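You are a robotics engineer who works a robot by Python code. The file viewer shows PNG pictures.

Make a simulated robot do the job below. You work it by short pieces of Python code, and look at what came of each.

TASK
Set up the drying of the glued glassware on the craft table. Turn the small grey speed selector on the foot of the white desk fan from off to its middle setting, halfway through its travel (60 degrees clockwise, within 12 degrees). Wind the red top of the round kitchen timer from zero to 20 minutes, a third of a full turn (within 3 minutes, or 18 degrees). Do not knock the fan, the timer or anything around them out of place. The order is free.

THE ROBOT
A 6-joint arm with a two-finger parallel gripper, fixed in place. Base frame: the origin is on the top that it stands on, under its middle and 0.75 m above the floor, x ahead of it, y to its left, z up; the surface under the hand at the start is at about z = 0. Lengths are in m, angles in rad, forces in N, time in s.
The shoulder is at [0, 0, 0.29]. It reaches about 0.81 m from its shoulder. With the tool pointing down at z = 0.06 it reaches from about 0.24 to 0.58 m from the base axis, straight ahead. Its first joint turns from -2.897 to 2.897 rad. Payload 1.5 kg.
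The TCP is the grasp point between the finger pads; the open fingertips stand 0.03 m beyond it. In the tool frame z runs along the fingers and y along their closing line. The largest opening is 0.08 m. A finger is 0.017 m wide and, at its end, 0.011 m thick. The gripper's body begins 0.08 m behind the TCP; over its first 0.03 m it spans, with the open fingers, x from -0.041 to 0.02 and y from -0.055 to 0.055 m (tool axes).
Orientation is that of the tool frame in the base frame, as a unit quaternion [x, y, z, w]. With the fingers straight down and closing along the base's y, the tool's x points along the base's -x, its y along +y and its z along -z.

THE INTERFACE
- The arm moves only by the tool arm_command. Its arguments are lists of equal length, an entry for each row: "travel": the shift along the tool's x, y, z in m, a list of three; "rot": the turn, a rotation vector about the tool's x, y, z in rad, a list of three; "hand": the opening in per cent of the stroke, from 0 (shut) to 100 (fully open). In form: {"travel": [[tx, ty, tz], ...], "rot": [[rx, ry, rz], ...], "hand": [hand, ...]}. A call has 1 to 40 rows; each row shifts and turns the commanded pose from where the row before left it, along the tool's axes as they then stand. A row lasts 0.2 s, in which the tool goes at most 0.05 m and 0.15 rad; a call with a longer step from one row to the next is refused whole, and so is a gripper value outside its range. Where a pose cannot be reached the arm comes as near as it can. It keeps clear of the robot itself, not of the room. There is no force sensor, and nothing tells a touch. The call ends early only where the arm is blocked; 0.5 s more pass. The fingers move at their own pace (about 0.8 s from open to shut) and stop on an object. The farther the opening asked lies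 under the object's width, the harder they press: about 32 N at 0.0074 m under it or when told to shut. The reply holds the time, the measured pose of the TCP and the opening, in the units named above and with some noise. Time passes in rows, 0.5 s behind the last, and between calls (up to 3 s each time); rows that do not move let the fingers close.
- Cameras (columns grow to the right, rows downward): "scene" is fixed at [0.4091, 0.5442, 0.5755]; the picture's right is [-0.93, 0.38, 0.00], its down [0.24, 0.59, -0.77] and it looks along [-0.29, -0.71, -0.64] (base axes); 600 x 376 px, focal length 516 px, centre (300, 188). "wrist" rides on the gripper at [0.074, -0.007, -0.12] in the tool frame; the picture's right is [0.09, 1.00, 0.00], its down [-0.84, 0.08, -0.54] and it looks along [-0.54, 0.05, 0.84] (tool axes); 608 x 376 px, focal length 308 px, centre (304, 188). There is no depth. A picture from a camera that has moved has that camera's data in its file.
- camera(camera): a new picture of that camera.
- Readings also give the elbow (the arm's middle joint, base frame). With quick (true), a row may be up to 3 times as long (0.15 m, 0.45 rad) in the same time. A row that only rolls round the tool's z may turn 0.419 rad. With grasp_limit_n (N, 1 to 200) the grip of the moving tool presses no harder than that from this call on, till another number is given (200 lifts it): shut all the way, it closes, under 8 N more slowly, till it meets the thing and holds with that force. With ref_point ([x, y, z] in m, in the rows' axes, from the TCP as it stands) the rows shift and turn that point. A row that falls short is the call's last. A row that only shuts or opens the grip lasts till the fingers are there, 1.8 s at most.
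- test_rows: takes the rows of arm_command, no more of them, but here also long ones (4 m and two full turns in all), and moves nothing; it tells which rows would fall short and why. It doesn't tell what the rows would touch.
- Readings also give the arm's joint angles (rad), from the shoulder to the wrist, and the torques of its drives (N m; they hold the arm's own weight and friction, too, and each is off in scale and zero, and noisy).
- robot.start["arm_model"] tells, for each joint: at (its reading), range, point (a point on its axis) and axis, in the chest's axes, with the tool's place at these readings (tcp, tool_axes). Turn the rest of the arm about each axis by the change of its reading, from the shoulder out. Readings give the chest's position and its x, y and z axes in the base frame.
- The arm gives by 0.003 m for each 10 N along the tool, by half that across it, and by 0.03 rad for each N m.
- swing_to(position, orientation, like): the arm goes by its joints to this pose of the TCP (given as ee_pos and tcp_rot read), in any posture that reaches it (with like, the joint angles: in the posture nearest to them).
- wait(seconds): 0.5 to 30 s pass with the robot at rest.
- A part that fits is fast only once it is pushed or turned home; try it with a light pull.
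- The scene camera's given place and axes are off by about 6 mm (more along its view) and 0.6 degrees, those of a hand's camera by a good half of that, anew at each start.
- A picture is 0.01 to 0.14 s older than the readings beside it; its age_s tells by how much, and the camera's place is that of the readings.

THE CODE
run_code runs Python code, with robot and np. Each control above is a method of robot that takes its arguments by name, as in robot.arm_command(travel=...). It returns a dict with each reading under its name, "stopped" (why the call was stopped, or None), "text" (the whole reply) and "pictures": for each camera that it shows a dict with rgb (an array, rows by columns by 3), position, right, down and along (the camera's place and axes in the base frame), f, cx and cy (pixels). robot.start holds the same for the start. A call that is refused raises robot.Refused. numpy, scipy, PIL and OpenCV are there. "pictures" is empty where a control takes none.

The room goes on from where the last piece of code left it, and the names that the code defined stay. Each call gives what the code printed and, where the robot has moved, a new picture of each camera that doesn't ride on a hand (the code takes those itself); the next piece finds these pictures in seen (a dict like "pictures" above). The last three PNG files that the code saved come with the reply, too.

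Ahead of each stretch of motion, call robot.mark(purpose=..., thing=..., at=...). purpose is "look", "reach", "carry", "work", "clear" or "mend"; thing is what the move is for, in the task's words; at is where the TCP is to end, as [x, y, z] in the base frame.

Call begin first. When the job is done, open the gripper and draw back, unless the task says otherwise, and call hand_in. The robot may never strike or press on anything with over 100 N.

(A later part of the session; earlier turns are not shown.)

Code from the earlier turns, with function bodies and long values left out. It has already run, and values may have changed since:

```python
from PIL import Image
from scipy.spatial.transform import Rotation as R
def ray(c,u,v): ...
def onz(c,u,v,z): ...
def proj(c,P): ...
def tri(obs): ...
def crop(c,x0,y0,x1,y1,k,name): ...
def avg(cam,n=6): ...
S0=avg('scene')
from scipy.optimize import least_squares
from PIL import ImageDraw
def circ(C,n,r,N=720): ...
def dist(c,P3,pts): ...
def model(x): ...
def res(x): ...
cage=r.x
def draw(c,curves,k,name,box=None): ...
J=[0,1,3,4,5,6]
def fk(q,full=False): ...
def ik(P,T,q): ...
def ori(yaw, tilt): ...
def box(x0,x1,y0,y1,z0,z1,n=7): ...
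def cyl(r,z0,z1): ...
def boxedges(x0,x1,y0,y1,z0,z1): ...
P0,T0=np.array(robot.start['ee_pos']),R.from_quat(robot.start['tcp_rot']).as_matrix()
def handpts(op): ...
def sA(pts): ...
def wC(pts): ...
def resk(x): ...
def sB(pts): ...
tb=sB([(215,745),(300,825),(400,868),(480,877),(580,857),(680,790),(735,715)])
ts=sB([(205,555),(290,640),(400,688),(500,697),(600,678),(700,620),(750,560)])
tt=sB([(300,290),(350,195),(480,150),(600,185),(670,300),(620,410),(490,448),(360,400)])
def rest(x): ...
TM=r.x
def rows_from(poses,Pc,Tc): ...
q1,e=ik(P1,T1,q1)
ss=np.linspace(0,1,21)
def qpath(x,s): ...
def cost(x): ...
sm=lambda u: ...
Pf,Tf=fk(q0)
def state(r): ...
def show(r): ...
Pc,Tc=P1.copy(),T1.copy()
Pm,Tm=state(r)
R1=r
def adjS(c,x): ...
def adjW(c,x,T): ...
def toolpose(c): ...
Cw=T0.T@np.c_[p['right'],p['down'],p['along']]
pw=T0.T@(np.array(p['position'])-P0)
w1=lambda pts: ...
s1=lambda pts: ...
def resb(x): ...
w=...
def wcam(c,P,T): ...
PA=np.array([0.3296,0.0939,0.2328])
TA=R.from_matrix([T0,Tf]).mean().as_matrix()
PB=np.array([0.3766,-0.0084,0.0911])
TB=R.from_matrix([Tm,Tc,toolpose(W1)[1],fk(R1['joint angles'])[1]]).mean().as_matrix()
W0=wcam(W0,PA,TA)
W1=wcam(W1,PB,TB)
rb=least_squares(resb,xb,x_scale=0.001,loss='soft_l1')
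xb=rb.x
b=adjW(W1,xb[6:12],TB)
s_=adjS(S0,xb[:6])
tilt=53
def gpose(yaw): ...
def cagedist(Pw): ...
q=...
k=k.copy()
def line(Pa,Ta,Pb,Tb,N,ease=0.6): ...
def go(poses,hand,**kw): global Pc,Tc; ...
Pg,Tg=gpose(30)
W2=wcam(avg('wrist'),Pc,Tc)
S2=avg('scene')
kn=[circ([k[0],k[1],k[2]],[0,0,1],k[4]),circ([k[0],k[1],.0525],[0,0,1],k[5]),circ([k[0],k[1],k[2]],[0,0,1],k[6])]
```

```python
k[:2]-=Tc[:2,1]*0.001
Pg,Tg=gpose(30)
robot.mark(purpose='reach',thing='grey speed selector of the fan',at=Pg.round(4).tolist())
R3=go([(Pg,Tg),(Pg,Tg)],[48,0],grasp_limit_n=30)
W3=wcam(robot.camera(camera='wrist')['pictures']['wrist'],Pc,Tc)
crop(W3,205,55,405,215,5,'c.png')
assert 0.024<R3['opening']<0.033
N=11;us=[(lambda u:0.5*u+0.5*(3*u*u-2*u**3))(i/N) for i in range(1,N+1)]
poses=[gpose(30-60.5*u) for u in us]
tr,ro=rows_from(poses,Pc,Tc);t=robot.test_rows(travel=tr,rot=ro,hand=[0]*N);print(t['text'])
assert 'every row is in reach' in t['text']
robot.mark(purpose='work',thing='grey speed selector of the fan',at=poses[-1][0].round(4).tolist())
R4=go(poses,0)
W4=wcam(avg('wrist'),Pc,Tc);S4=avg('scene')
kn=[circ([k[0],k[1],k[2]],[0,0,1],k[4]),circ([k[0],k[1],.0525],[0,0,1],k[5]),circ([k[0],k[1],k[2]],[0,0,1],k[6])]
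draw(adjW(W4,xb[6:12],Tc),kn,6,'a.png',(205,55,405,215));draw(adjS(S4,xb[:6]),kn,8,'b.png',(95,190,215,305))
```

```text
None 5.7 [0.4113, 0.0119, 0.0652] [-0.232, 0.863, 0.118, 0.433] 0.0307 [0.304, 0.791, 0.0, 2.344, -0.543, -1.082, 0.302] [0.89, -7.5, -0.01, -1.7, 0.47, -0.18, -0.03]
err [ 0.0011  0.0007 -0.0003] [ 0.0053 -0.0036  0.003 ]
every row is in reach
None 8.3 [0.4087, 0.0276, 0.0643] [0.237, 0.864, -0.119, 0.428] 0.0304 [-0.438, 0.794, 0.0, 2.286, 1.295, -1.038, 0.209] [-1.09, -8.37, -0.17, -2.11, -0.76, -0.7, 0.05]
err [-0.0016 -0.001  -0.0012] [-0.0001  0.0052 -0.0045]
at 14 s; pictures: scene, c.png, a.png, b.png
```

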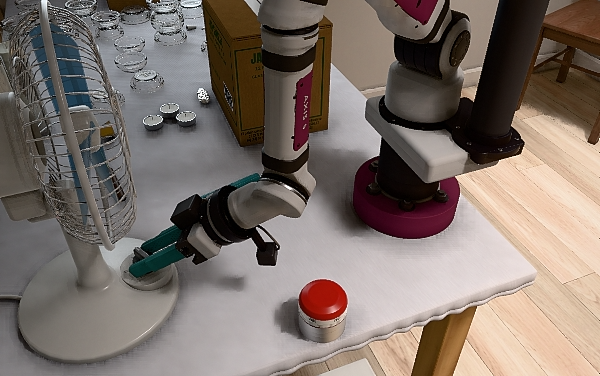

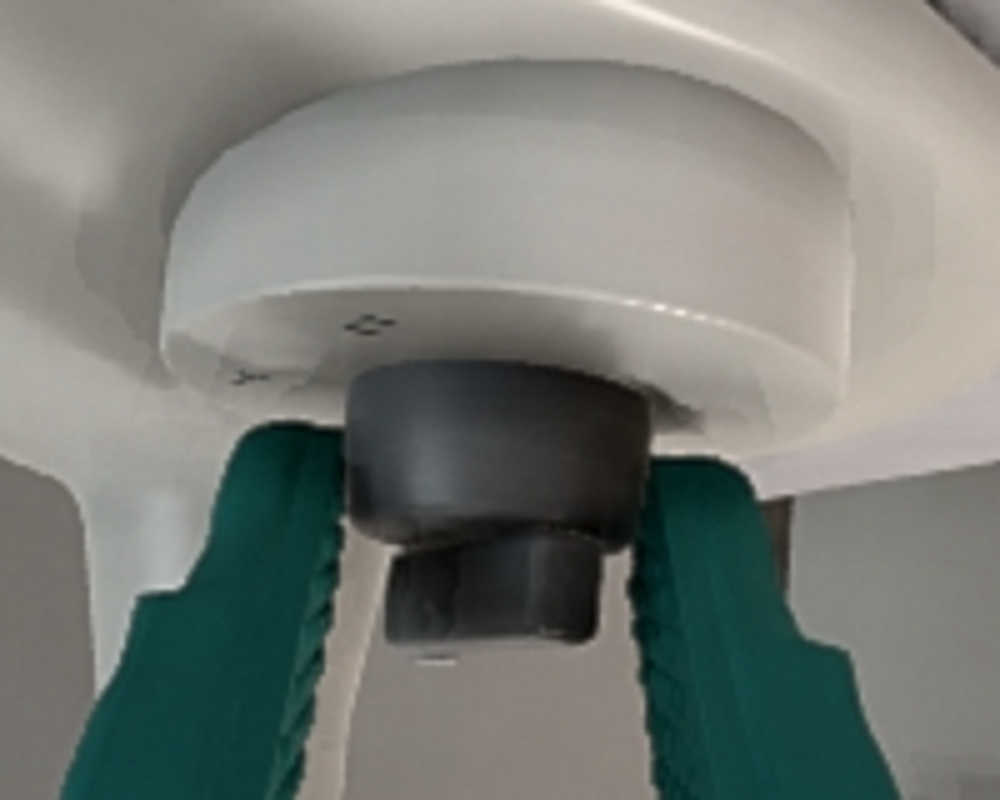

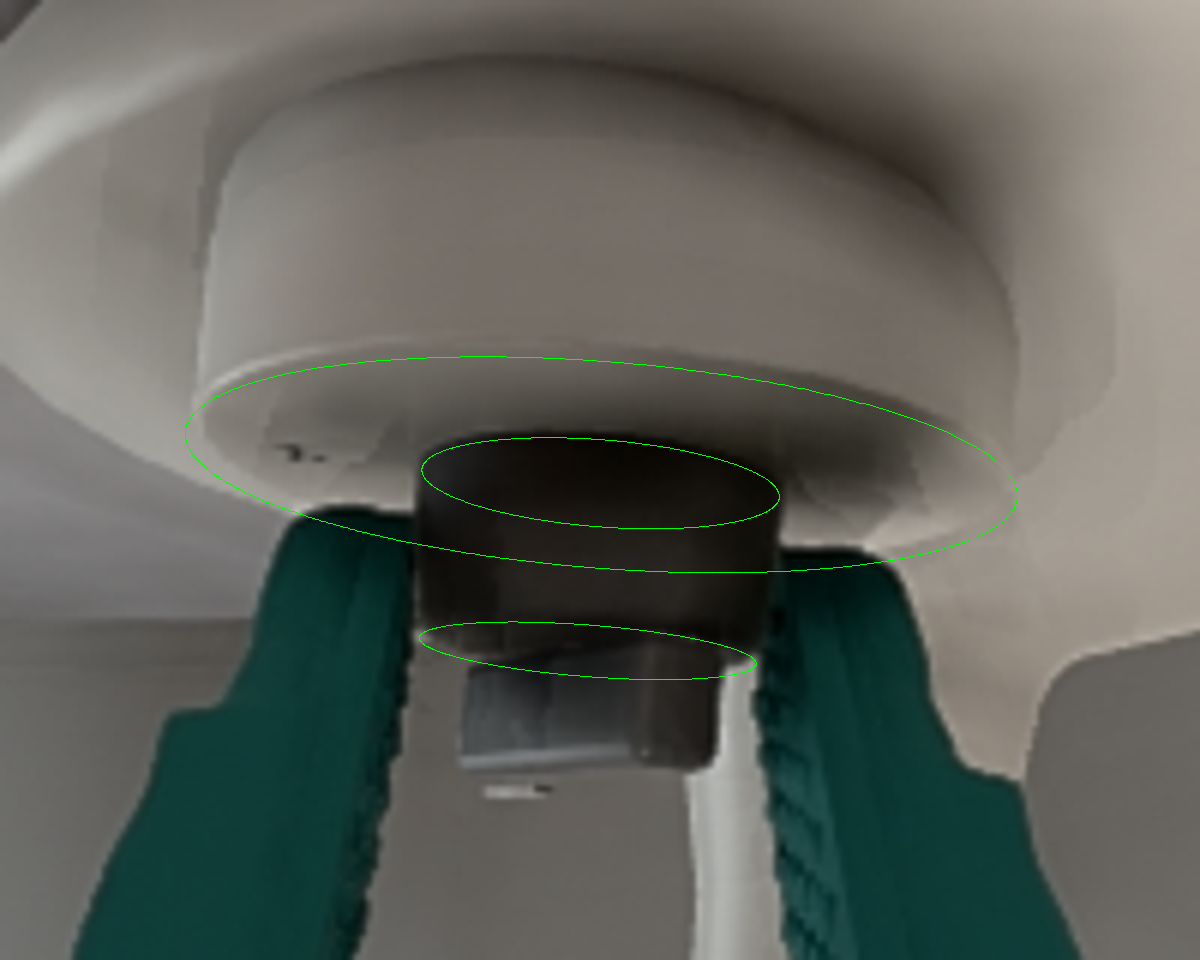

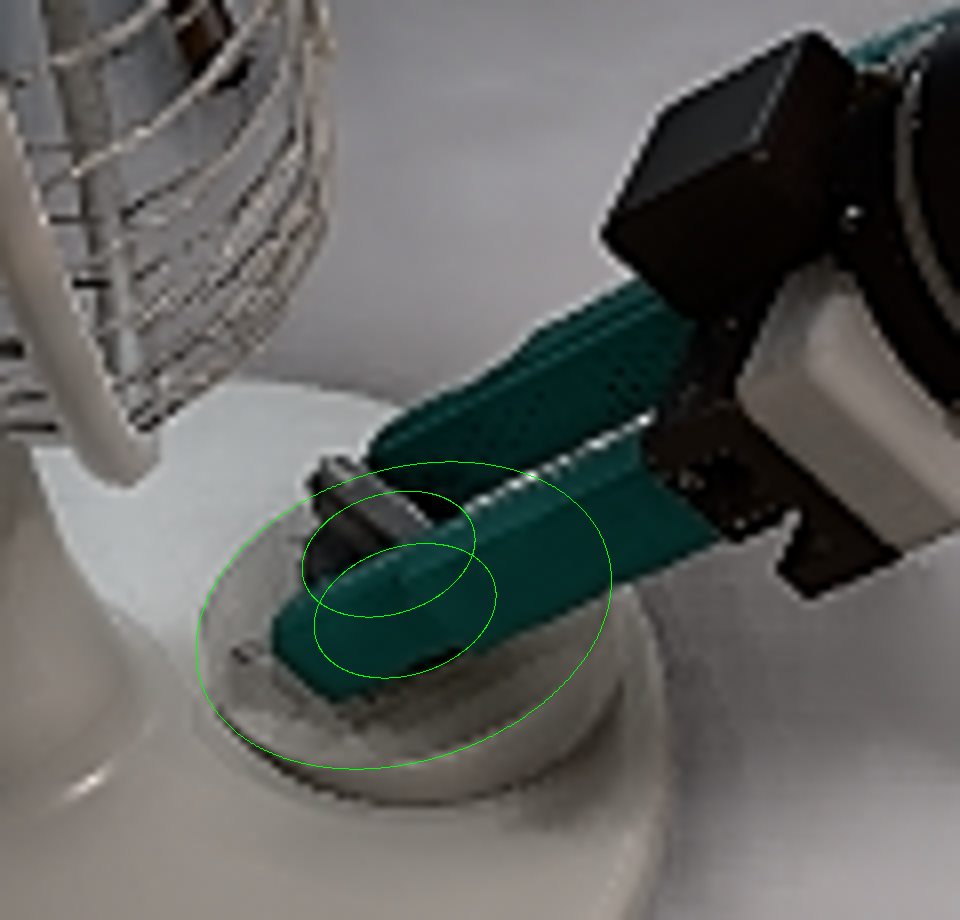

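```python
Sa=adjS(S0,xb[:6])
def rest(x,z0=0.0):
    c=lambda z,r:circ([x[0],x[1],z],[0,0,1],r,200)
    return np.r_[dist(Sa,c(z0,x[2]),tb),dist(Sa,c(x[3],x[2]),ts),dist(Sa,c(x[4],x[2]),tr_t),dist(Sa,c(x[5],x[6]),tt)]
tr_t=sB([(200,420),(260,515),(360,580),(480,607),(600,585),(700,530),(765,440)])
r=least_squares(rest,TM,kwargs=dict(z0=0.003));TM=r.x;print(TM.round(4))
qa,e=ik(Pc,Tc,R4['joint angles'])
Pb_=Pc-Tc[:,2]*0.03+[0,0,0.004];qb,e=ik(Pb_,Tc,qa);print(qb.round(2),e)
# pose on the way in
PL=np.array([TM[0]+0.018,TM[1]-0.03,0.125]);TL=ori(90,0)
qL,e=ik(PL,TL,[-.5,0.1,0,2.3,-.3,.9,-1]);print(qL.round(2),e)
for yaw in (98,38,-22):
    qq,e=ik(np.array([TM[0],TM[1],0.068]),ori(yaw,0),qL);print(yaw,qq.round(2),e)
def timerdist(H): return np.hypot(np.maximum(np.hypot(H[:,0]-TM[0],H[:,1]-TM[1])-.032,0),np.maximum(H[:,2]-.063,0))
def qpath2(x,s):
    a=np.zeros(7);b=np.zeros(7);a[J]=x[:6];b[J]=x[6:]
    return qb+(qL-qb)*s+a*4*s*(1-s)+b*4*s*(1-s)*(2*s-1)
HP=handpts(.07)[::5]
def cost2(x):
    out=[]
    for s_ in ss[1:-1]:
        q=qpath2(x,s_);P,T=fk(q);H=HP@T.T+P
        Pl=Pb_+(PL-Pb_)*s_+np.array([0,0,0.03])*4*s_*(1-s_);Tl=Tc@R.from_rotvec(R.from_matrix(Tc.T@TL).as_rotvec()*s_).as_matrix()
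        out+=list((P-Pl)*12)+list(R.from_matrix(T@Tl.T).as_rotvec()*.3)+[max(0,0.032-cagedist(H).min())*60,max(0,0.03-timerdist(H).min())*60,max(0,q[3]-2.52)*10]
    return np.r_[out,x*0.5]
r=least_squares(cost2,np.zeros(12));xp=r.x;print(xp.round(2))
N=21
poses=[(Pc,Tc),(Pc+(Pb_-Pc)*.2,Tc),(Pc+(Pb_-Pc)*.58,Tc),(Pb_,Tc)]
for i in range(1,N+1):
    u=i/N;u=0.75*u+0.25*(3*u*u-2*u**3)
    q=qpath2(xp,u);P,T=fk(q);poses.append((P,T));H=handpts(.08)@T.T+P
    print(i,P.round(3),T[:,2].round(2),'cage',round(cagedist(H).min(),3),'timer',timerdist(H).min().round(3),q[J].round(2))
tr_,ro_=rows_from(poses,Pc,Tc)
print(np.linalg.norm(tr_,axis=1).round(3),np.linalg.norm(ro_,axis=1).round(3))
cam=wcam(W4,PL,TL);print(proj(cam,np.array([TM[0],TM[1],.04])),cam['position'])
```

```text
[0.2283 0.1738 0.0309 0.0343 0.0506 0.0606 0.0192]
[-0.51  0.7   0.    2.36  1.38 -1.04  0.19] 5.240839007533099e-09
[-0.53  0.28  0.    2.3  -0.17  0.65 -1.21] 1.1210727059941585e-09
98 [-0.65  0.47  0.    2.32 -0.1   0.41 -1.16] 1.191158359876006e-11
38 [-0.65  0.47  0.    2.32 -0.1   0.41 -0.11] 1.2133441053573109e-14
-22 [-0.65  0.47  0.    2.32 -0.1   0.41  0.93] 3.2598444833521105e-13
[ 0.22 -0.3   0.18 -0.04  0.16 -0.28  0.06  0.03 -0.05  0.02 -0.04  0.02]
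1 [0.386 0.044 0.093] [ 0.68 -0.36 -0.64] cage 0.035 timer 0.035 [-0.49  0.64  2.39  1.31 -0.95  0.1 ]
2 [0.381 0.047 0.098] [ 0.66 -0.3  -0.69] cage 0.035 timer 0.045 [-0.47  0.58  2.42  1.24 -0.85 -0.  ]
3 [0.375 0.052 0.104] [ 0.64 -0.25 -0.72] cage 0.038 timer 0.059 [-0.44  0.52  2.45  1.17 -0.76 -0.1 ]
4 [0.368 0.057 0.109] [ 0.63 -0.19 -0.76] cage 0.04 timer 0.073 [-0.41  0.46  2.47  1.09 -0.66 -0.21]
5 [0.361 0.062 0.115] [ 0.6  -0.13 -0.79] cage 0.039 timer 0.089 [-0.39  0.4   2.49  1.01 -0.56 -0.31]
6 [0.354 0.068 0.12 ] [ 0.58 -0.08 -0.81] cage 0.039 timer 0.104 [-0.37  0.35  2.51  0.93 -0.46 -0.4 ]
7 [0.346 0.074 0.124] [ 0.55 -0.02 -0.83] cage 0.038 timer 0.098 [-0.35  0.3   2.52  0.85 -0.36 -0.5 ]
8 [0.338 0.08  0.128] [ 0.52  0.02 -0.85] cage 0.039 timer 0.088 [-0.33  0.26  2.52  0.77 -0.26 -0.59]
9 [0.33  0.086 0.132] [ 0.49  0.07 -0.87] cage 0.04 timer 0.076 [-0.31  0.23  2.52  0.68 -0.17 -0.67]
10 [0.322 0.091 0.135] [ 0.45  0.1  -0.89] cage 0.043 timer 0.064 [-0.3   0.2   2.52  0.6  -0.08 -0.75]
11 [0.314 0.097 0.137] [ 0.41  0.13 -0.9 ] cage 0.048 timer 0.054 [-0.3   0.18  2.51  0.52  0.01 -0.82]
12 [0.307 0.102 0.138] [ 0.36  0.15 -0.92] cage 0.053 timer 0.047 [-0.3   0.17  2.5   0.44  0.09 -0.89]
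13 [0.299 0.107 0.139] [ 0.32  0.16 -0.93] cage 0.059 timer 0.042 [-0.3   0.17  2.48  0.37  0.17 -0.95]
14 [0.292 0.112 0.139] [ 0.27  0.16 -0.95] cage 0.065 timer 0.04 [-0.31  0.17  2.46  0.29  0.24 -1.  ]
15 [0.285 0.116 0.138] [ 0.22  0.16 -0.96] cage 0.071 timer 0.038 [-0.33  0.17  2.44  0.22  0.31 -1.05]
16 [0.278 0.121 0.137] [ 0.18  0.15 -0.97] cage 0.078 timer 0.038 [-0.35  0.18  2.42  0.14  0.38 -1.09]
17 [0.271 0.126 0.135] [ 0.13  0.13 -0.98] cage 0.084 timer 0.037 [-0.38  0.19  2.4   0.08  0.44 -1.12]
18 [0.265 0.13  0.133] [ 0.09  0.1  -0.99] cage 0.09 timer 0.036 [-0.42  0.21  2.37  0.01  0.5  -1.15]
19 [0.258 0.135 0.13 ] [ 0.06  0.07 -1.  ] cage 0.096 timer 0.035 [-0.45  0.23  2.35 -0.05  0.56 -1.18]
20 [0.252 0.139 0.128] [ 0.03  0.04 -1.  ] cage 0.101 timer 0.034 [-0.49  0.25  2.33 -0.11  0.61 -1.19]
21 [0.246 0.144 0.125] [-0. -0. -1.] cage 0.106 timer 0.032 [-0.53  0.28  2.3  -0.17  0.65 -1.21]
[0.    0.007 0.012 0.014 0.007 0.008 0.009 0.01  0.01  0.011 0.011 0.011 0.01  0.01  0.01  0.009 0.009 0.009 0.009 0.008 0.008 0.008 0.008 0.008 0.008] [0.    0.    0.    0.    0.088 0.095 0.101 0.105 0.11  0.113 0.115 0.116 0.117 0.117 0.117 0.116 0.115 0.113 0.112 0.11  0.107 0.104 0.101 0.096 0.091]
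[325.08187691 157.90900885] [0.253106   0.07009146 0.24495277]
at 14 s; pictures: none, as the robot has not moved
```

```python
YA=124
fwd=R.from_euler('z',YA,degrees=True).apply([1,0,0])
PL=np.array([TM[0],TM[1],0.118])-fwd*0.058;TL=ori(YA,0)
qL,e=ik(PL,TL,qL);print(PL,qL.round(2),e)
r=least_squares(cost2,xp);xp=r.x
N=22
poses=[(Pc,Tc),(Pc+(Pb_-Pc)*.2,Tc),(Pc+(Pb_-Pc)*.58,Tc),(Pb_,Tc)]
cl=[]
for i in range(1,N+1):
    u=i/N;u=0.8*u+0.2*(3*u*u-2*u**3)
    q=qpath2(xp,u);P,T=fk(q);poses.append((P,T));H=handpts(.08)@T.T+P
    cl.append((cagedist(H).min(),timerdist(H).min(),q[3]))
cl=np.array(cl);print(cl.min(0),cl.max(0))
tr_,ro_=rows_from(poses,Pc,Tc)
print(np.linalg.norm(tr_,axis=1).round(3),np.linalg.norm(ro_,axis=1).round(3))
hand=[55,55,55,55]+list(np.minimum(100,np.linspace(55,110,N)))
t=robot.test_rows(travel=tr_,rot=ro_,hand=[float(h) for h in hand]);print(t['text'])
assert 'every row is in reach' in t['text'] and cl[:,0].min()>0.02 and cl[:,1].min()>0.02 and np.linalg.norm(ro_,axis=1).max()<0.15
robot.mark(purpose='clear',thing='grey speed selector of the fan',at=Pb_.round(4).tolist())
R5=go(poses[:4],hand[:4])
assert R5['stopped'] is None
robot.mark(purpose='reach',thing='red top of the kitchen timer',at=PL.round(4).tolist())
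R6=go(poses[4:],hand[4:])
W6=wcam(avg('wrist'),Pc,Tc);S6=avg('scene',3)
tmc=lambda TM:[circ([TM[0],TM[1],z],[0,0,1],r_) for z,r_ in ((0.003,TM[2]),(TM[3],TM[2]),(TM[4],TM[2]),(TM[5],TM[6]))]
draw(adjW(W6,xb[6:12],Tc),tmc(TM),2,'a.png');crop(W6,235,135,375,265,8,'b.png');crop(S6,105,230,185,305,12,'c.png')
```

```text
[0.26069197 0.12573379 0.118     ] [-0.45  0.31  0.    2.29 -0.16  0.63 -1.87] 4.692269487038436e-09
[0.02585137 0.0350993  2.29359707] [0.07874781 0.10518752 2.52302497]
[0.    0.007 0.012 0.014 0.007 0.007 0.008 0.008 0.009 0.009 0.009 0.009 0.009 0.008 0.008 0.008 0.007 0.007 0.007 0.007 0.007 0.007 0.007 0.007 0.007 0.007] [0.    0.    0.    0.    0.1   0.107 0.113 0.118 0.123 0.127 0.131 0.133 0.135 0.137 0.138 0.138 0.137 0.137 0.135 0.133 0.131 0.128 0.125 0.121 0.116 0.111]
every row is in reach
None 17.7 [0.3895, 0.0407, 0.0868] [0.236, 0.864, -0.119, 0.43] 0.0445 [-0.515, 0.705, 0.0, 2.356, 1.384, -1.033, 0.183] [0.44, -7.26, -0.21, -1.83, -0.03, -0.72, 0.0]
err [-0.0001 -0.0001 -0.0008] [-0.0019  0.002  -0.0023]
None 22.9 [0.26, 0.1254, 0.1174] [0.883, -0.469, 0.001, 0.002] 0.0795 [-0.452, 0.304, 0.0, 2.295, -0.169, 0.63, -1.868] [-0.57, -6.38, -0.11, -2.53, 0.08, -0.08, 0.01]
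err [-0.0007 -0.0003 -0.0006] [-0.0045  0.0001  0.0009]
at 27 s; pictures: scene, a.png, b.png, c.png
```

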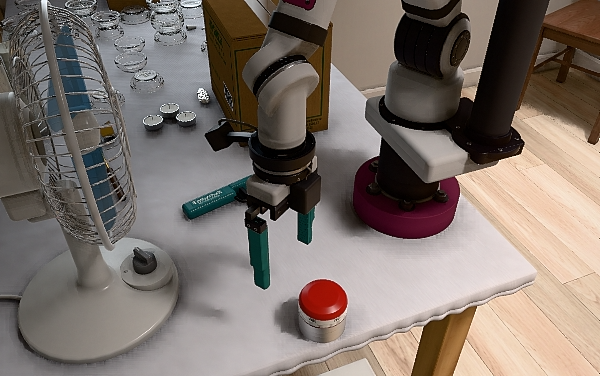

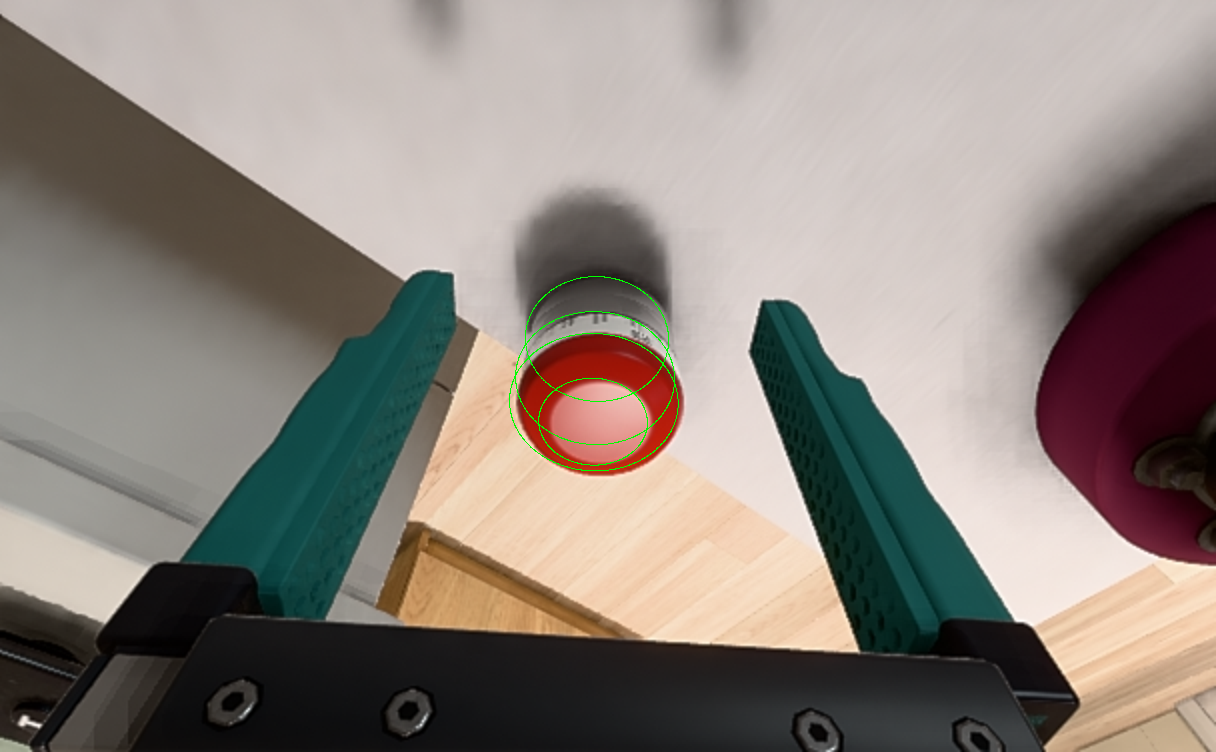

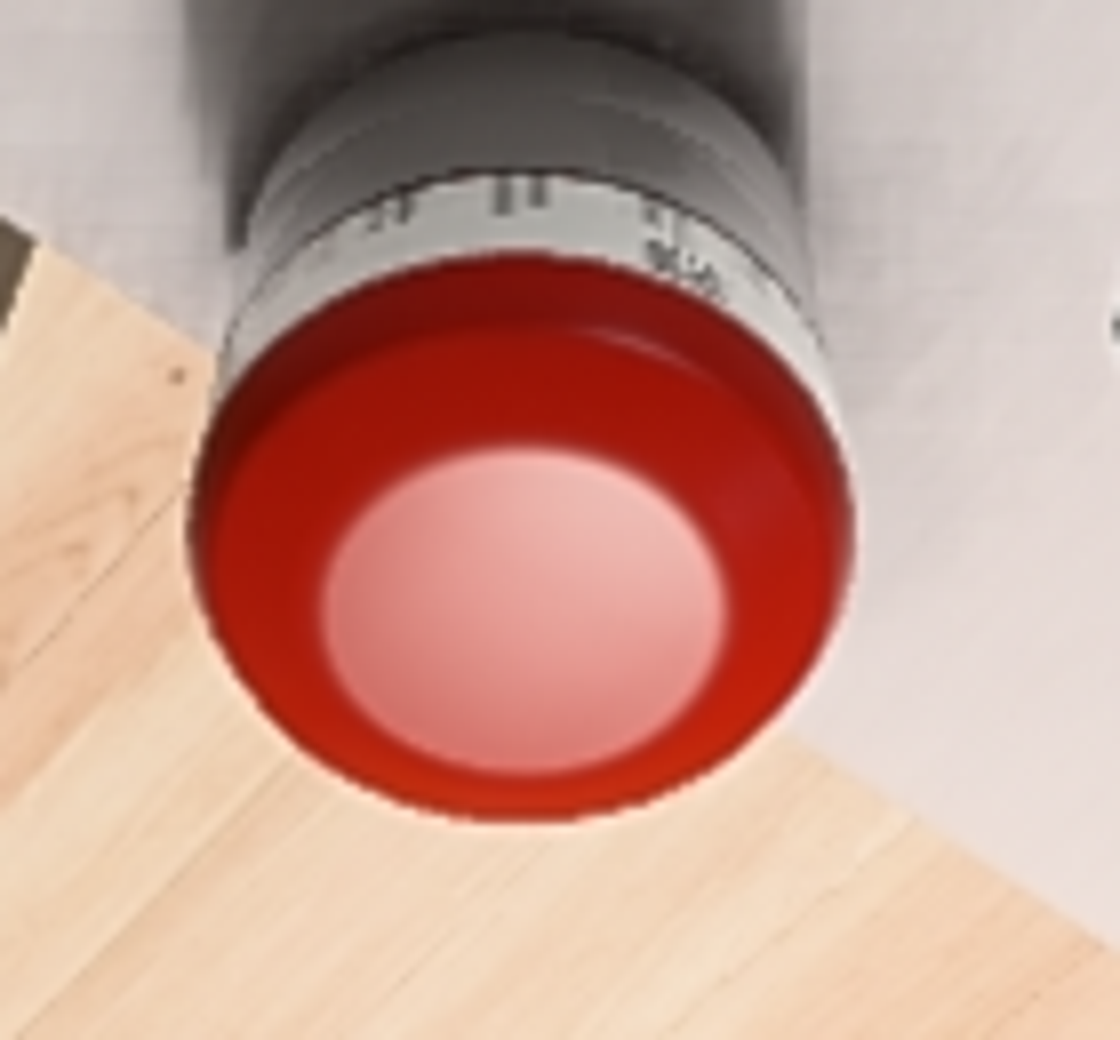

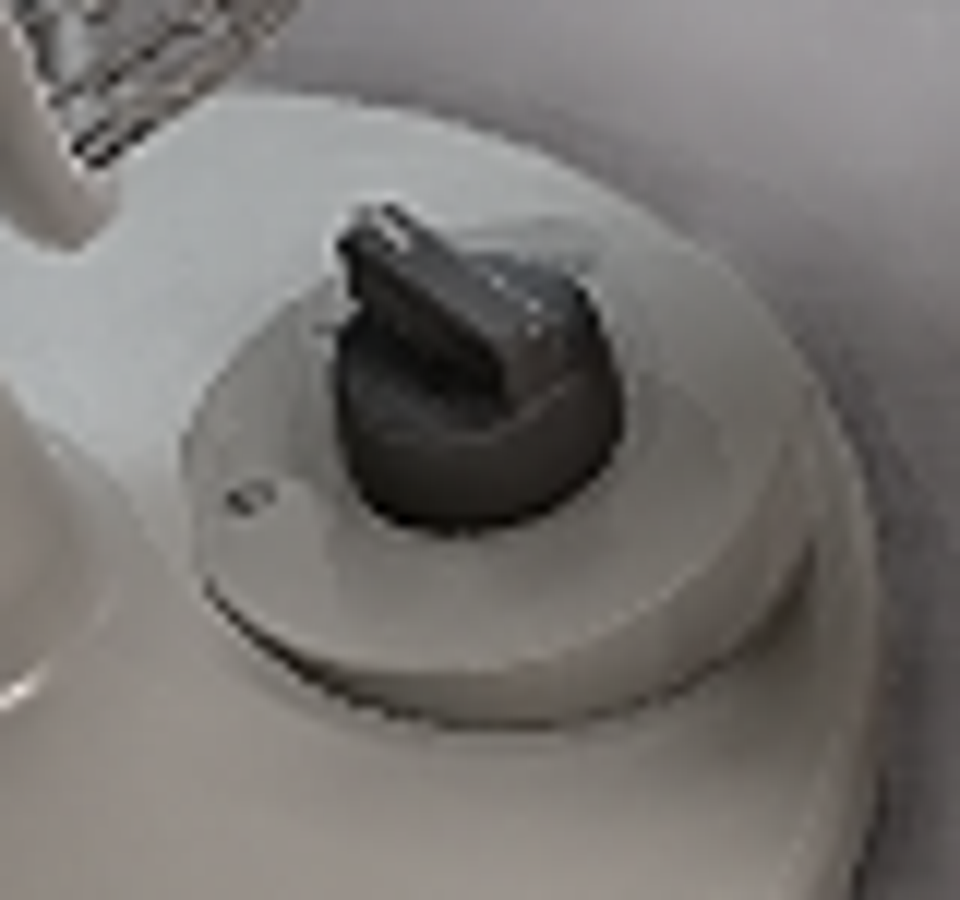

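```python
import cv2
a_=onz(Sa,*sA((375,222)),0.063);b_=onz(Sa,*sA((530,345)),0.063);d=a_-b_;print('rib now',np.degrees(np.arctan2(d[1],d[0])))
a_=onz(Sa,*sA((320,310)),0.063);b_=onz(Sa,*sA((570,250)),0.063);d=a_-b_;print('rib before',np.degrees(np.arctan2(d[1],d[0])))
w6=lambda pts:np.array(pts)/8+[235,135]
Wa=adjW(W6,xb[6:12],Tc)
tbW=w6([(255,220),(330,110),(430,45),(530,28),(640,50),(740,125),(790,200)])
tsW=w6([(230,340),(300,248),(400,190),(520,170),(640,190),(740,248),(815,335)])
trW=w6([(215,410),(290,328),(400,270),(525,251),(650,273),(760,335),(825,420)])
ttW=w6([(322,610),(380,495),(525,445),(670,495),(727,610),(670,725),(525,775),(380,725)])
def rest2(x):
    c=lambda z,r:circ([x[0],x[1],z],[0,0,1],r,200)
    Sx=adjS(Sa,np.r_[x[8:11],0,0,0])
    return np.r_[dist(Sx,c(x[7],x[2]),tb),dist(Sx,c(x[3],x[2]),ts),dist(Sx,c(x[4],x[2]),tr_t),dist(Sx,c(x[5],x[6]),tt)*.3,
      dist(Wa,c(x[7],x[2]),tbW),dist(Wa,c(x[3],x[2]),tsW),dist(Wa,c(x[4],x[2]),trW),dist(Wa,c(x[5],x[6]),ttW),x[8:11]/.002,(x[7]-.002)/.002]
r=least_squares(rest2,np.r_[TM,.002,0,0,0],x_scale=.001);TM2=r.x;print(TM2.round(4),r.fun.round(1))
def unroll(c,t,a0,a1,z0=0.015,z1=0.056,k=20000):
    az=np.radians(np.linspace(a0,a1,int(np.radians(a1-a0)*t[2]*k)));z=np.linspace(z1,z0,int((z1-z0)*k*.6))
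    A,Z=np.meshgrid(az,z);P=np.stack([t[0]+t[2]*np.cos(A),t[1]+t[2]*np.sin(A),Z],-1)
    uv=proj(c,P.reshape(-1,3)).reshape(*A.shape,2).astype(np.float32)-.5
    im=Image.fromarray(cv2.remap(c['rgb'],uv[...,0],uv[...,1],cv2.INTER_CUBIC));d=ImageDraw.Draw(im)
    for a in range(int(np.ceil(a0/10)*10),int(a1),10):
        x=(a-a0)/(a1-a0)*im.width;d.line([(x,0),(x,10)],fill=(0,255,0));d.text((x+2,10),str(a),fill=(255,255,255))
    return im
unroll(Wa,TM2,-130,20).save('a.png');unroll(adjS(Sa,np.r_[TM2[8:11],0,0,0]),TM2,-10,140).save('b.png')
```

```text
rib now -63.12266691150484
rib before -3.24179877865656
[ 0.2259  0.1729  0.0306  0.0327  0.0483  0.0598  0.0182  0.0016 -0.002   0.      0.0003] [ 0.7  0.3  0.3  0.3  0.   0.5  0.1  0.7  0.1  0.1  0.2  0.1  0.1  0.6  0.3  0.4  0.3  0.1  0.4  0.1  0.3  0.2  0.1  0.2  0.2  0.3  0.4  0.3  0.1  0.1  0.7
  0.2  0.4  0.1  1.   0.9  0.2  0.   0.1  0.   0.1  0.5  0.1  0.6  0.   0.1  0.2  0.2  0.2  0.2  0.8  0.6  0.2  0.5  0.3  0.2  0.2  0.2 -1.   0.   0.1 -0.2]
at 27 s; pictures: a.png, b.png
```

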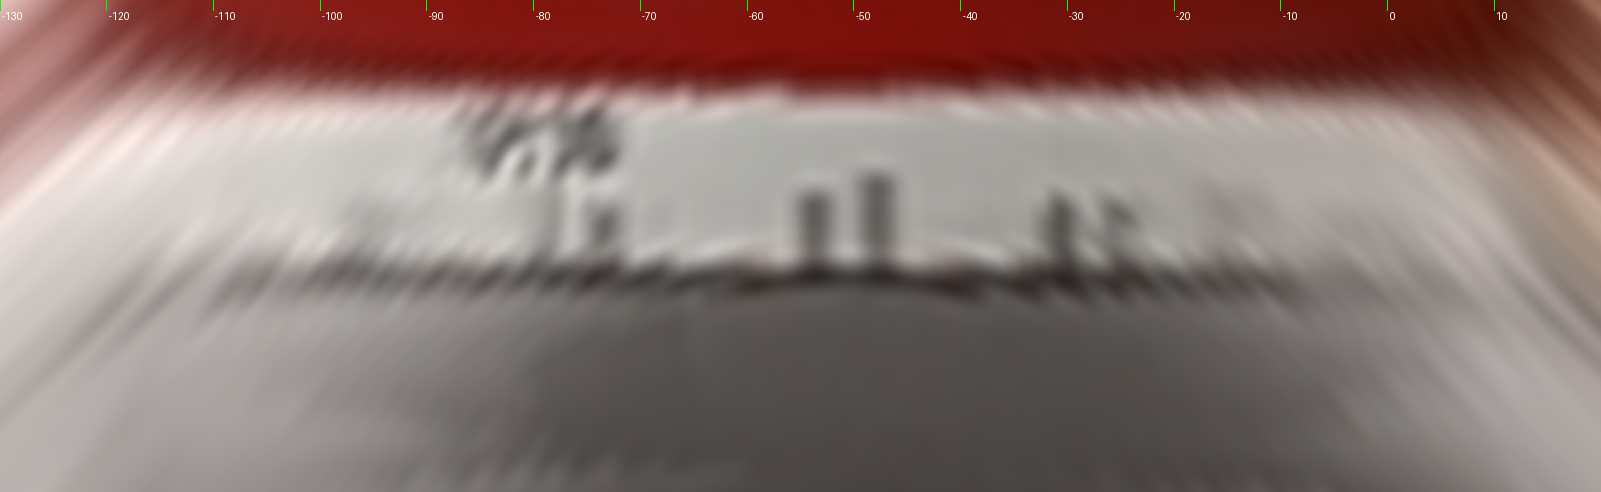

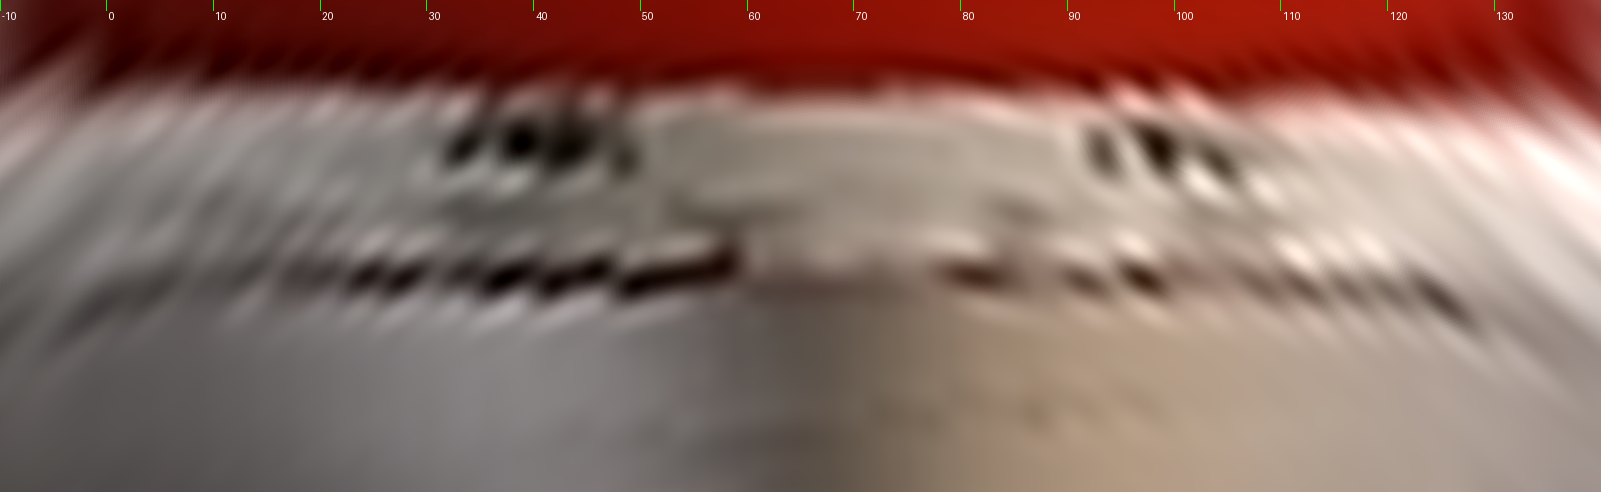

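```python
fr=[robot.camera(camera='wrist')['pictures']['wrist']['rgb'] for _ in range(4)]
ims=[Image.fromarray(f).crop((305,152,335,178)).rotate(180).resize((480,416),Image.NEAREST) for f in fr]+[Image.fromarray(W6['rgb']).crop((305,152,335,178)).rotate(180).resize((480,416),m) for m in (Image.NEAREST,Image.LANCZOS)]
o=Image.new('RGB',(1440,832))
for i,im in enumerate(ims): o.paste(im,((i%3)*480,(i//3)*416))
o.save('a.png')
o=Image.new('RGB',(1200,1000))
o.paste(Image.fromarray(S0['rgb']).crop((298,308,348,333)).resize((1200,500),Image.NEAREST),(0,0));o.paste(Image.fromarray(S6['rgb']).crop((298,308,348,333)).resize((1200,500),Image.NEAREST),(0,500));o.save('b.png')
Image.fromarray(W6['rgb']).crop((255,135,350,200)).rotate(180).resize((95*5,65*5),Image.LANCZOS).save('c.png')
```

```text
at 30 s; pictures: a.png, b.png, c.png
```

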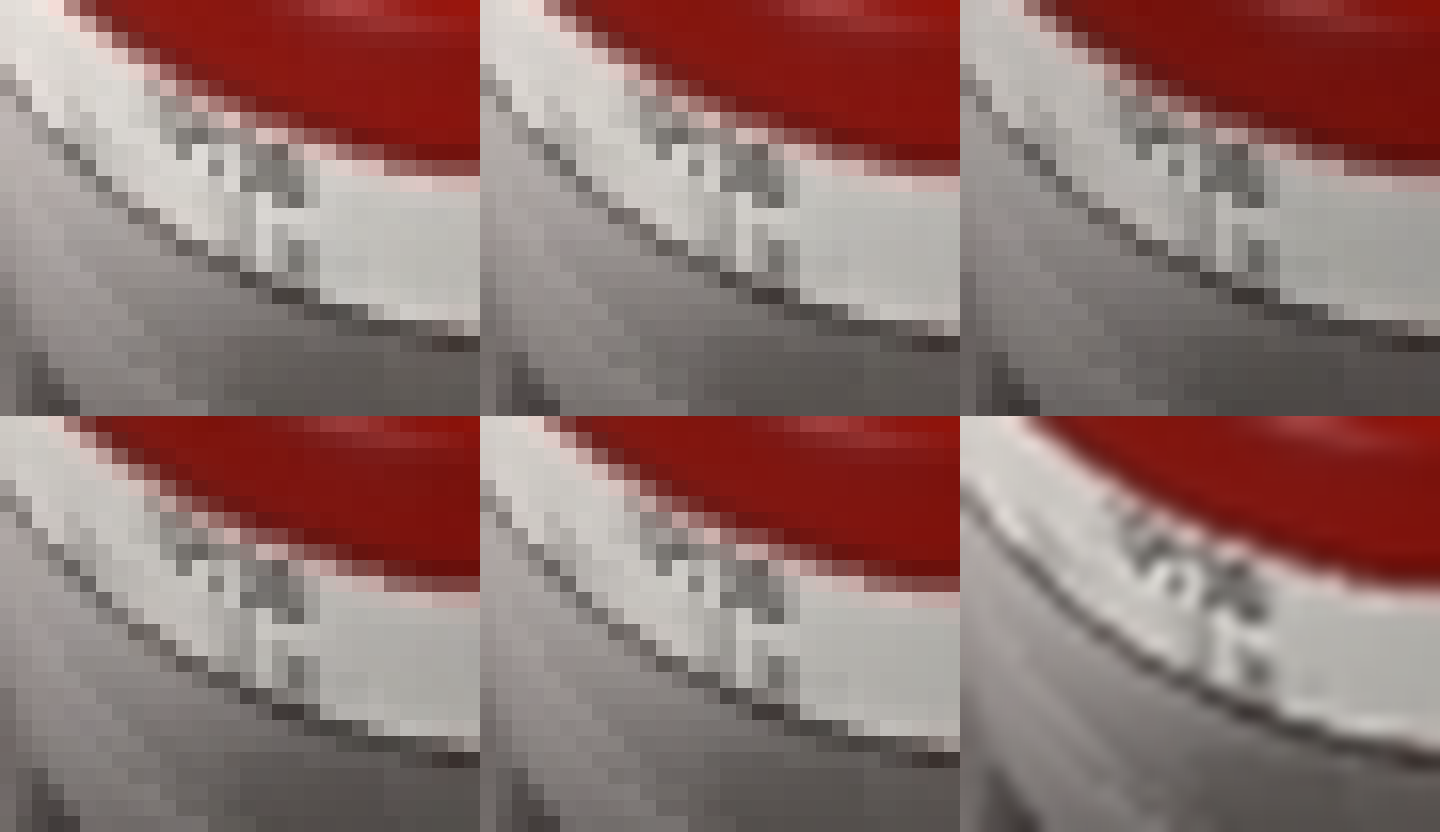

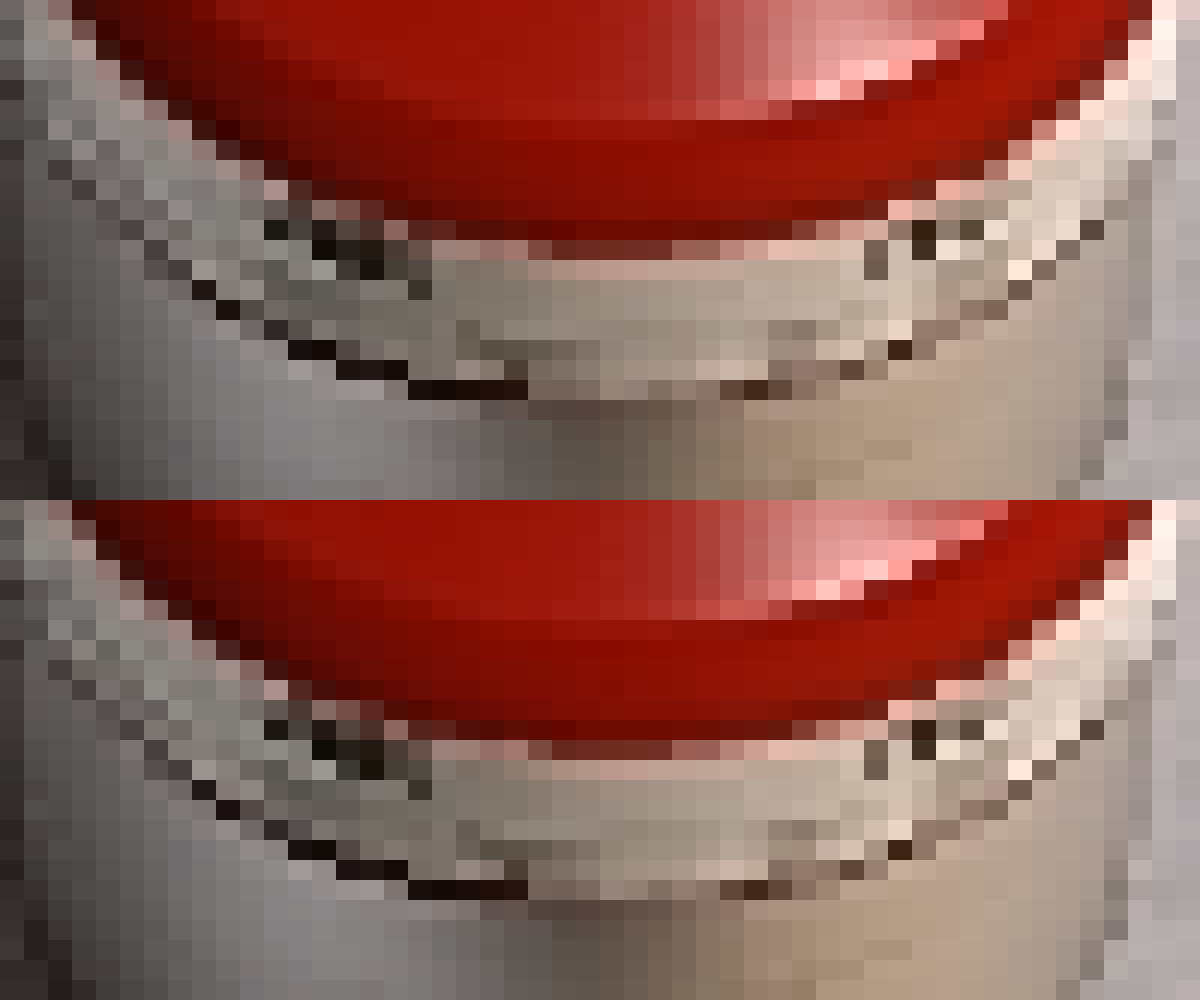

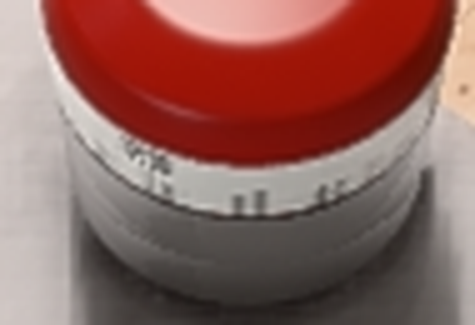

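```python
TM=TM2.copy()
def reso(cam,az,z=0.044):
    a=np.radians(az);n=np.array([np.cos(a),np.sin(a),0]);P=np.r_[TM[:2],z]+n*TM[2];t=np.array([-n[1],n[0],0])
    u=proj(cam,P);A=np.c_[proj(cam,P+t*1e-3)-u,proj(cam,P+[0,0,1e-3])-u]
    return abs(np.linalg.det(A))*np.sign((cam['position']-P)@n),u
print('now',[round(reso(Wa,a)[0],2) for a in(-139,-79,-19)])
out=[]
for yaw in (70,80,90,100,110,124):
  for tilt_ in (10,20,30,40):
    for d in (0.015,0.035):
        T=ori(yaw,tilt_);f=R.from_euler('z',yaw,degrees=True).apply([1,0,0]);P=np.r_[TM[:2],0.07]-f*d
        q,e=ik(P,T,qL);cam=wcam(W6,P,T)
        if e<1e-4 and q[3]<2.55: print(yaw,tilt_,d,[round(reso(cam,a)[0],2) for a in(-139,-79,-19)],reso(cam,-79)[1].round(0),q[J].round(2))
```

```text
now [np.float64(-0.17), np.float64(0.82), np.float64(0.73)]
70 10 0.015 [np.float64(1.63), np.float64(1.8), np.float64(-0.5)] [276. 127.] [-0.53  0.4   2.5   0.74  0.18 -1.51]
80 10 0.015 [np.float64(1.27), np.float64(2.05), np.float64(-0.14)] [286. 124.] [-0.51  0.41  2.48  0.68  0.23 -1.67]
80 10 0.035 [np.float64(1.3), np.float64(1.99), np.float64(-0.06)] [284. 157.] [-0.44  0.39  2.52  0.77  0.22 -1.82]
90 10 0.015 [np.float64(0.86), np.float64(2.2), np.float64(0.25)] [297. 122.] [-0.49  0.42  2.45  0.6   0.29 -1.81]
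90 10 0.035 [np.float64(0.92), np.float64(2.13), np.float64(0.31)] [294. 155.] [-0.41  0.4   2.48  0.64  0.28 -1.92]
90 20 0.015 [np.float64(1.22), np.float64(2.96), np.float64(0.39)] [297. 118.] [-0.35  0.44  2.5   1.24  0.39 -2.63]
90 20 0.035 [np.float64(1.17), np.float64(2.62), np.float64(0.41)] [294. 148.] [-0.27  0.43  2.53  1.21  0.4  -2.69]
100 10 0.015 [np.float64(0.45), np.float64(2.23), np.float64(0.66)] [307. 122.] [-0.47  0.43  2.41  0.52  0.34 -1.94]
100 10 0.035 [np.float64(0.54), np.float64(2.16), np.float64(0.7)] [304. 155.] [-0.4   0.42  2.43  0.53  0.35 -2.02]
100 20 0.015 [np.float64(0.69), np.float64(3.01), np.float64(0.91)] [308. 118.] [-0.33  0.46  2.44  0.99  0.45 -2.59]
100 20 0.035 [np.float64(0.71), np.float64(2.66), np.float64(0.86)] [305. 148.] [-0.25  0.46  2.45  0.94  0.47 -2.63]
100 30 0.015 [np.float64(0.93), np.float64(3.85), np.float64(1.16)] [309. 115.] [-0.19  0.52  2.45  1.14  0.63 -2.97]
100 30 0.035 [np.float64(0.86), np.float64(3.17), np.float64(1.02)] [305. 141.] [-0.11  0.52  2.45  1.06  0.65 -2.98]
110 10 0.015 [np.float64(0.04), np.float64(2.14), np.float64(1.08)] [318. 124.] [-0.47  0.45  2.38  0.44  0.4  -2.06]
110 10 0.035 [np.float64(0.15), np.float64(2.08), np.float64(1.08)] [314. 157.] [-0.39  0.44  2.38  0.42  0.41 -2.13]
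110 20 0.015 [np.float64(0.18), np.float64(2.9), np.float64(1.44)] [320. 119.] [-0.33  0.48  2.38  0.78  0.52 -2.59]
110 20 0.035 [np.float64(0.26), np.float64(2.57), np.float64(1.32)] [315. 149.] [-0.25  0.48  2.38  0.73  0.54 -2.62]
110 30 0.015 [np.float64(0.31), np.float64(3.7), np.float64(1.82)] [321. 116.] [-0.2   0.55  2.37  0.89  0.69 -2.91]
110 30 0.035 [np.float64(0.35), np.float64(3.07), np.float64(1.56)] [316. 142.] [-0.12  0.55  2.35  0.82  0.72 -2.92]
124 10 0.015 [np.float64(-0.48), np.float64(1.82), np.float64(1.61)] [332. 129.] [-0.47  0.47  2.32  0.33  0.47 -2.24]
124 10 0.035 [np.float64(-0.34), np.float64(1.8), np.float64(1.57)] [327. 161.] [-0.4   0.47  2.31  0.3   0.49 -2.29]
124 20 0.015 [np.float64(-0.45), np.float64(2.48), np.float64(2.15)] [334. 124.] [-0.34  0.52  2.3   0.55  0.62 -2.64]
124 20 0.035 [np.float64(-0.31), np.float64(2.23), np.float64(1.92)] [328. 153.] [-0.27  0.53  2.27  0.49  0.65 -2.66]
124 30 0.015 [np.float64(-0.44), np.float64(3.17), np.float64(2.71)] [336. 121.] [-0.22  0.59  2.25  0.62  0.8  -2.9 ]
124 30 0.035 [np.float64(-0.29), np.float64(2.66), np.float64(2.27)] [329. 146.] [-0.16  0.6   2.22  0.55  0.83 -2.9 ]
at 30 s; pictures: none, as the robot has not moved
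```

```python
def fingerpts(op): return np.vstack([box(-.0085,.0085,op/2,op/2+.013,-.08,.03,12),box(-.0085,.0085,-op/2-.013,-op/2,-.08,.03,12)])
yawL=96;T=ori(yawL,24);f=R.from_euler('z',yawL,degrees=True).apply([1,0,0]);P=np.r_[TM[:2],0.072]-f*0.012
N=8;poses=line(Pc,Tc,P,T,N)
poses=[(p_+np.array([0,0,0.008])*np.sin(np.pi*(i+1)/N),t_) for i,(p_,t_) in enumerate(poses)]
q=qL.copy()
for p_,t_ in poses:
    q,e=ik(p_,t_,q);H=np.vstack([fingerpts(.08),handpts(.08)])@t_.T+p_;print(p_.round(3),timerdist(H).min().round(4),q[J].round(2),round(e,5))
tr_,ro_=rows_from(poses,Pc,Tc);t=robot.test_rows(travel=tr_,rot=ro_,hand=[100]*N);print(t['text'],np.linalg.norm(ro_,axis=1).max())
assert 'every row is in reach' in t['text']
assert min(timerdist(fingerpts(.08)@t_.T+p_).min() for p_,t_ in poses)>0.005
robot.mark(purpose='look',thing='scale of the kitchen timer',at=P.round(4).tolist())
R7=go(poses,100)
W7=wcam(avg('wrist',3),Pc,Tc);Wa7=adjW(W7,xb[6:12],Tc)
draw(Wa7,tmc(TM),2,'a.png');Image.fromarray(W7['rgb']).crop((215,55,395,225)).rotate(180).resize((180*7,170*7),Image.LANCZOS).save('b.png');unroll(Wa7,TM,-165,-5).save('c.png')
```

```text
[0.258 0.128 0.118] 0.0357 [-0.44  0.3   2.3  -0.1   0.62 -1.9 ] 0.0
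[0.254 0.133 0.115] 0.029 [-0.42  0.31  2.32  0.01  0.6  -1.95] 0.0
[0.249 0.138 0.11 ] 0.0209 [-0.39  0.32  2.34  0.17  0.56 -2.02] 0.0
[0.244 0.143 0.103] 0.0128 [-0.37  0.33  2.37  0.36  0.53 -2.14] 0.0
[0.239 0.149 0.095] 0.0054 [-0.34  0.36  2.4   0.58  0.5  -2.29] 0.0
[0.234 0.154 0.087] 0.0037 [-0.32  0.39  2.43  0.82  0.48 -2.47] 0.0
[0.23  0.158 0.079] 0.0061 [-0.3   0.43  2.46  1.03  0.49 -2.64] 0.0
[0.227 0.161 0.072] 0.008 [-0.29  0.46  2.48  1.17  0.5  -2.77] 0.0
every row is in reach 0.10264549296129517
Traceback (most recent call last):
  File "code20", line 11, in <module>
    assert min(timerdist(fingerpts(.08)@t_.T+p_).min() for p_,t_ in poses)>0.005
           ^^^^^^^^^^^^^^^^^^^^^^^^^^^^^^^^^^^^^^^^^^^^^^^^^^^^^^^^^^^^^^^^^^^^^
AssertionError
at 33 s; pictures: scene
```

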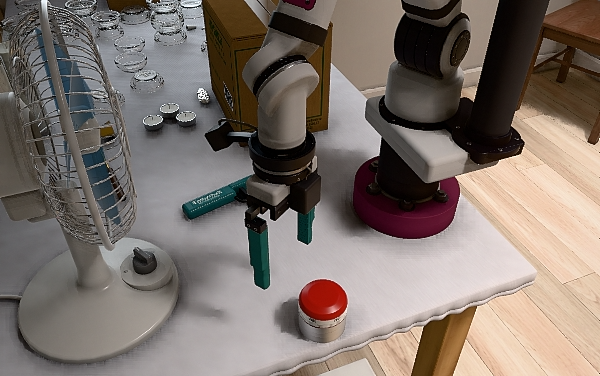

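```python
def tpose(yaw,tilt_,d,z):
    f=R.from_euler('z',yaw,degrees=True).apply([1,0,0]);return np.r_[TM[:2],z]-f*d,ori(yaw,tilt_)
ease=lambda u,e=.6:(1-e)*u+e*(3*u*u-2*u**3)
A_=np.array([124,0,0.058,0.118]);B_=np.array([96,24,0.012,0.072]);off=Pc-tpose(*A_)[0];print(off)
poses=[]
for i in range(1,N+1):
    u=ease(i/N);p_,t_=tpose(*(A_+(B_-A_)*u));poses.append((p_+off*max(0,1-2*u)+np.array([0,0,0.005])*np.sin(np.pi*u),t_))
cl=[timerdist(fingerpts(.08)@t_.T+p_).min().round(4) for p_,t_ in poses];print(cl)
tr_,ro_=rows_from(poses,Pc,Tc);t=robot.test_rows(travel=tr_,rot=ro_,hand=[100]*N);print(t['text'])
assert 'every row is in reach' in t['text'] and min(cl)>0.006
robot.mark(purpose='look',thing='scale of the kitchen timer',at=poses[-1][0].round(4).tolist())
R7=go(poses,100)
W7=wcam(avg('wrist',3),Pc,Tc);Wa7=adjW(W7,xb[6:12],Tc)
draw(Wa7,tmc(TM),2,'a.png');Image.fromarray(W7['rgb']).crop((215,55,395,225)).rotate(180).resize((180*7,170*7),Image.LANCZOS).save('b.png');unroll(Wa7,TM,-165,-5).save('c.png')
```

```text
[0.00238762 0.00089267 0.        ]
[np.float64(0.0356), np.float64(0.0298), np.float64(0.023), np.float64(0.016), np.float64(0.0099), np.float64(0.0081), np.float64(0.008), np.float64(0.008)]
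every row is in reach
None 37.2 [0.2271, 0.1604, 0.0725] [0.727, -0.655, -0.155, -0.14] 0.0795 [-0.286, 0.456, 0.0, 2.477, 1.161, 0.499, -2.759] [-0.31, -6.21, -0.17, -1.78, -0.04, 0.28, 0.04]
err [-0.     -0.0006  0.0005] [ 0.0017 -0.0003 -0.0007]
at 39 s; pictures: scene, a.png, b.png, c.png
```

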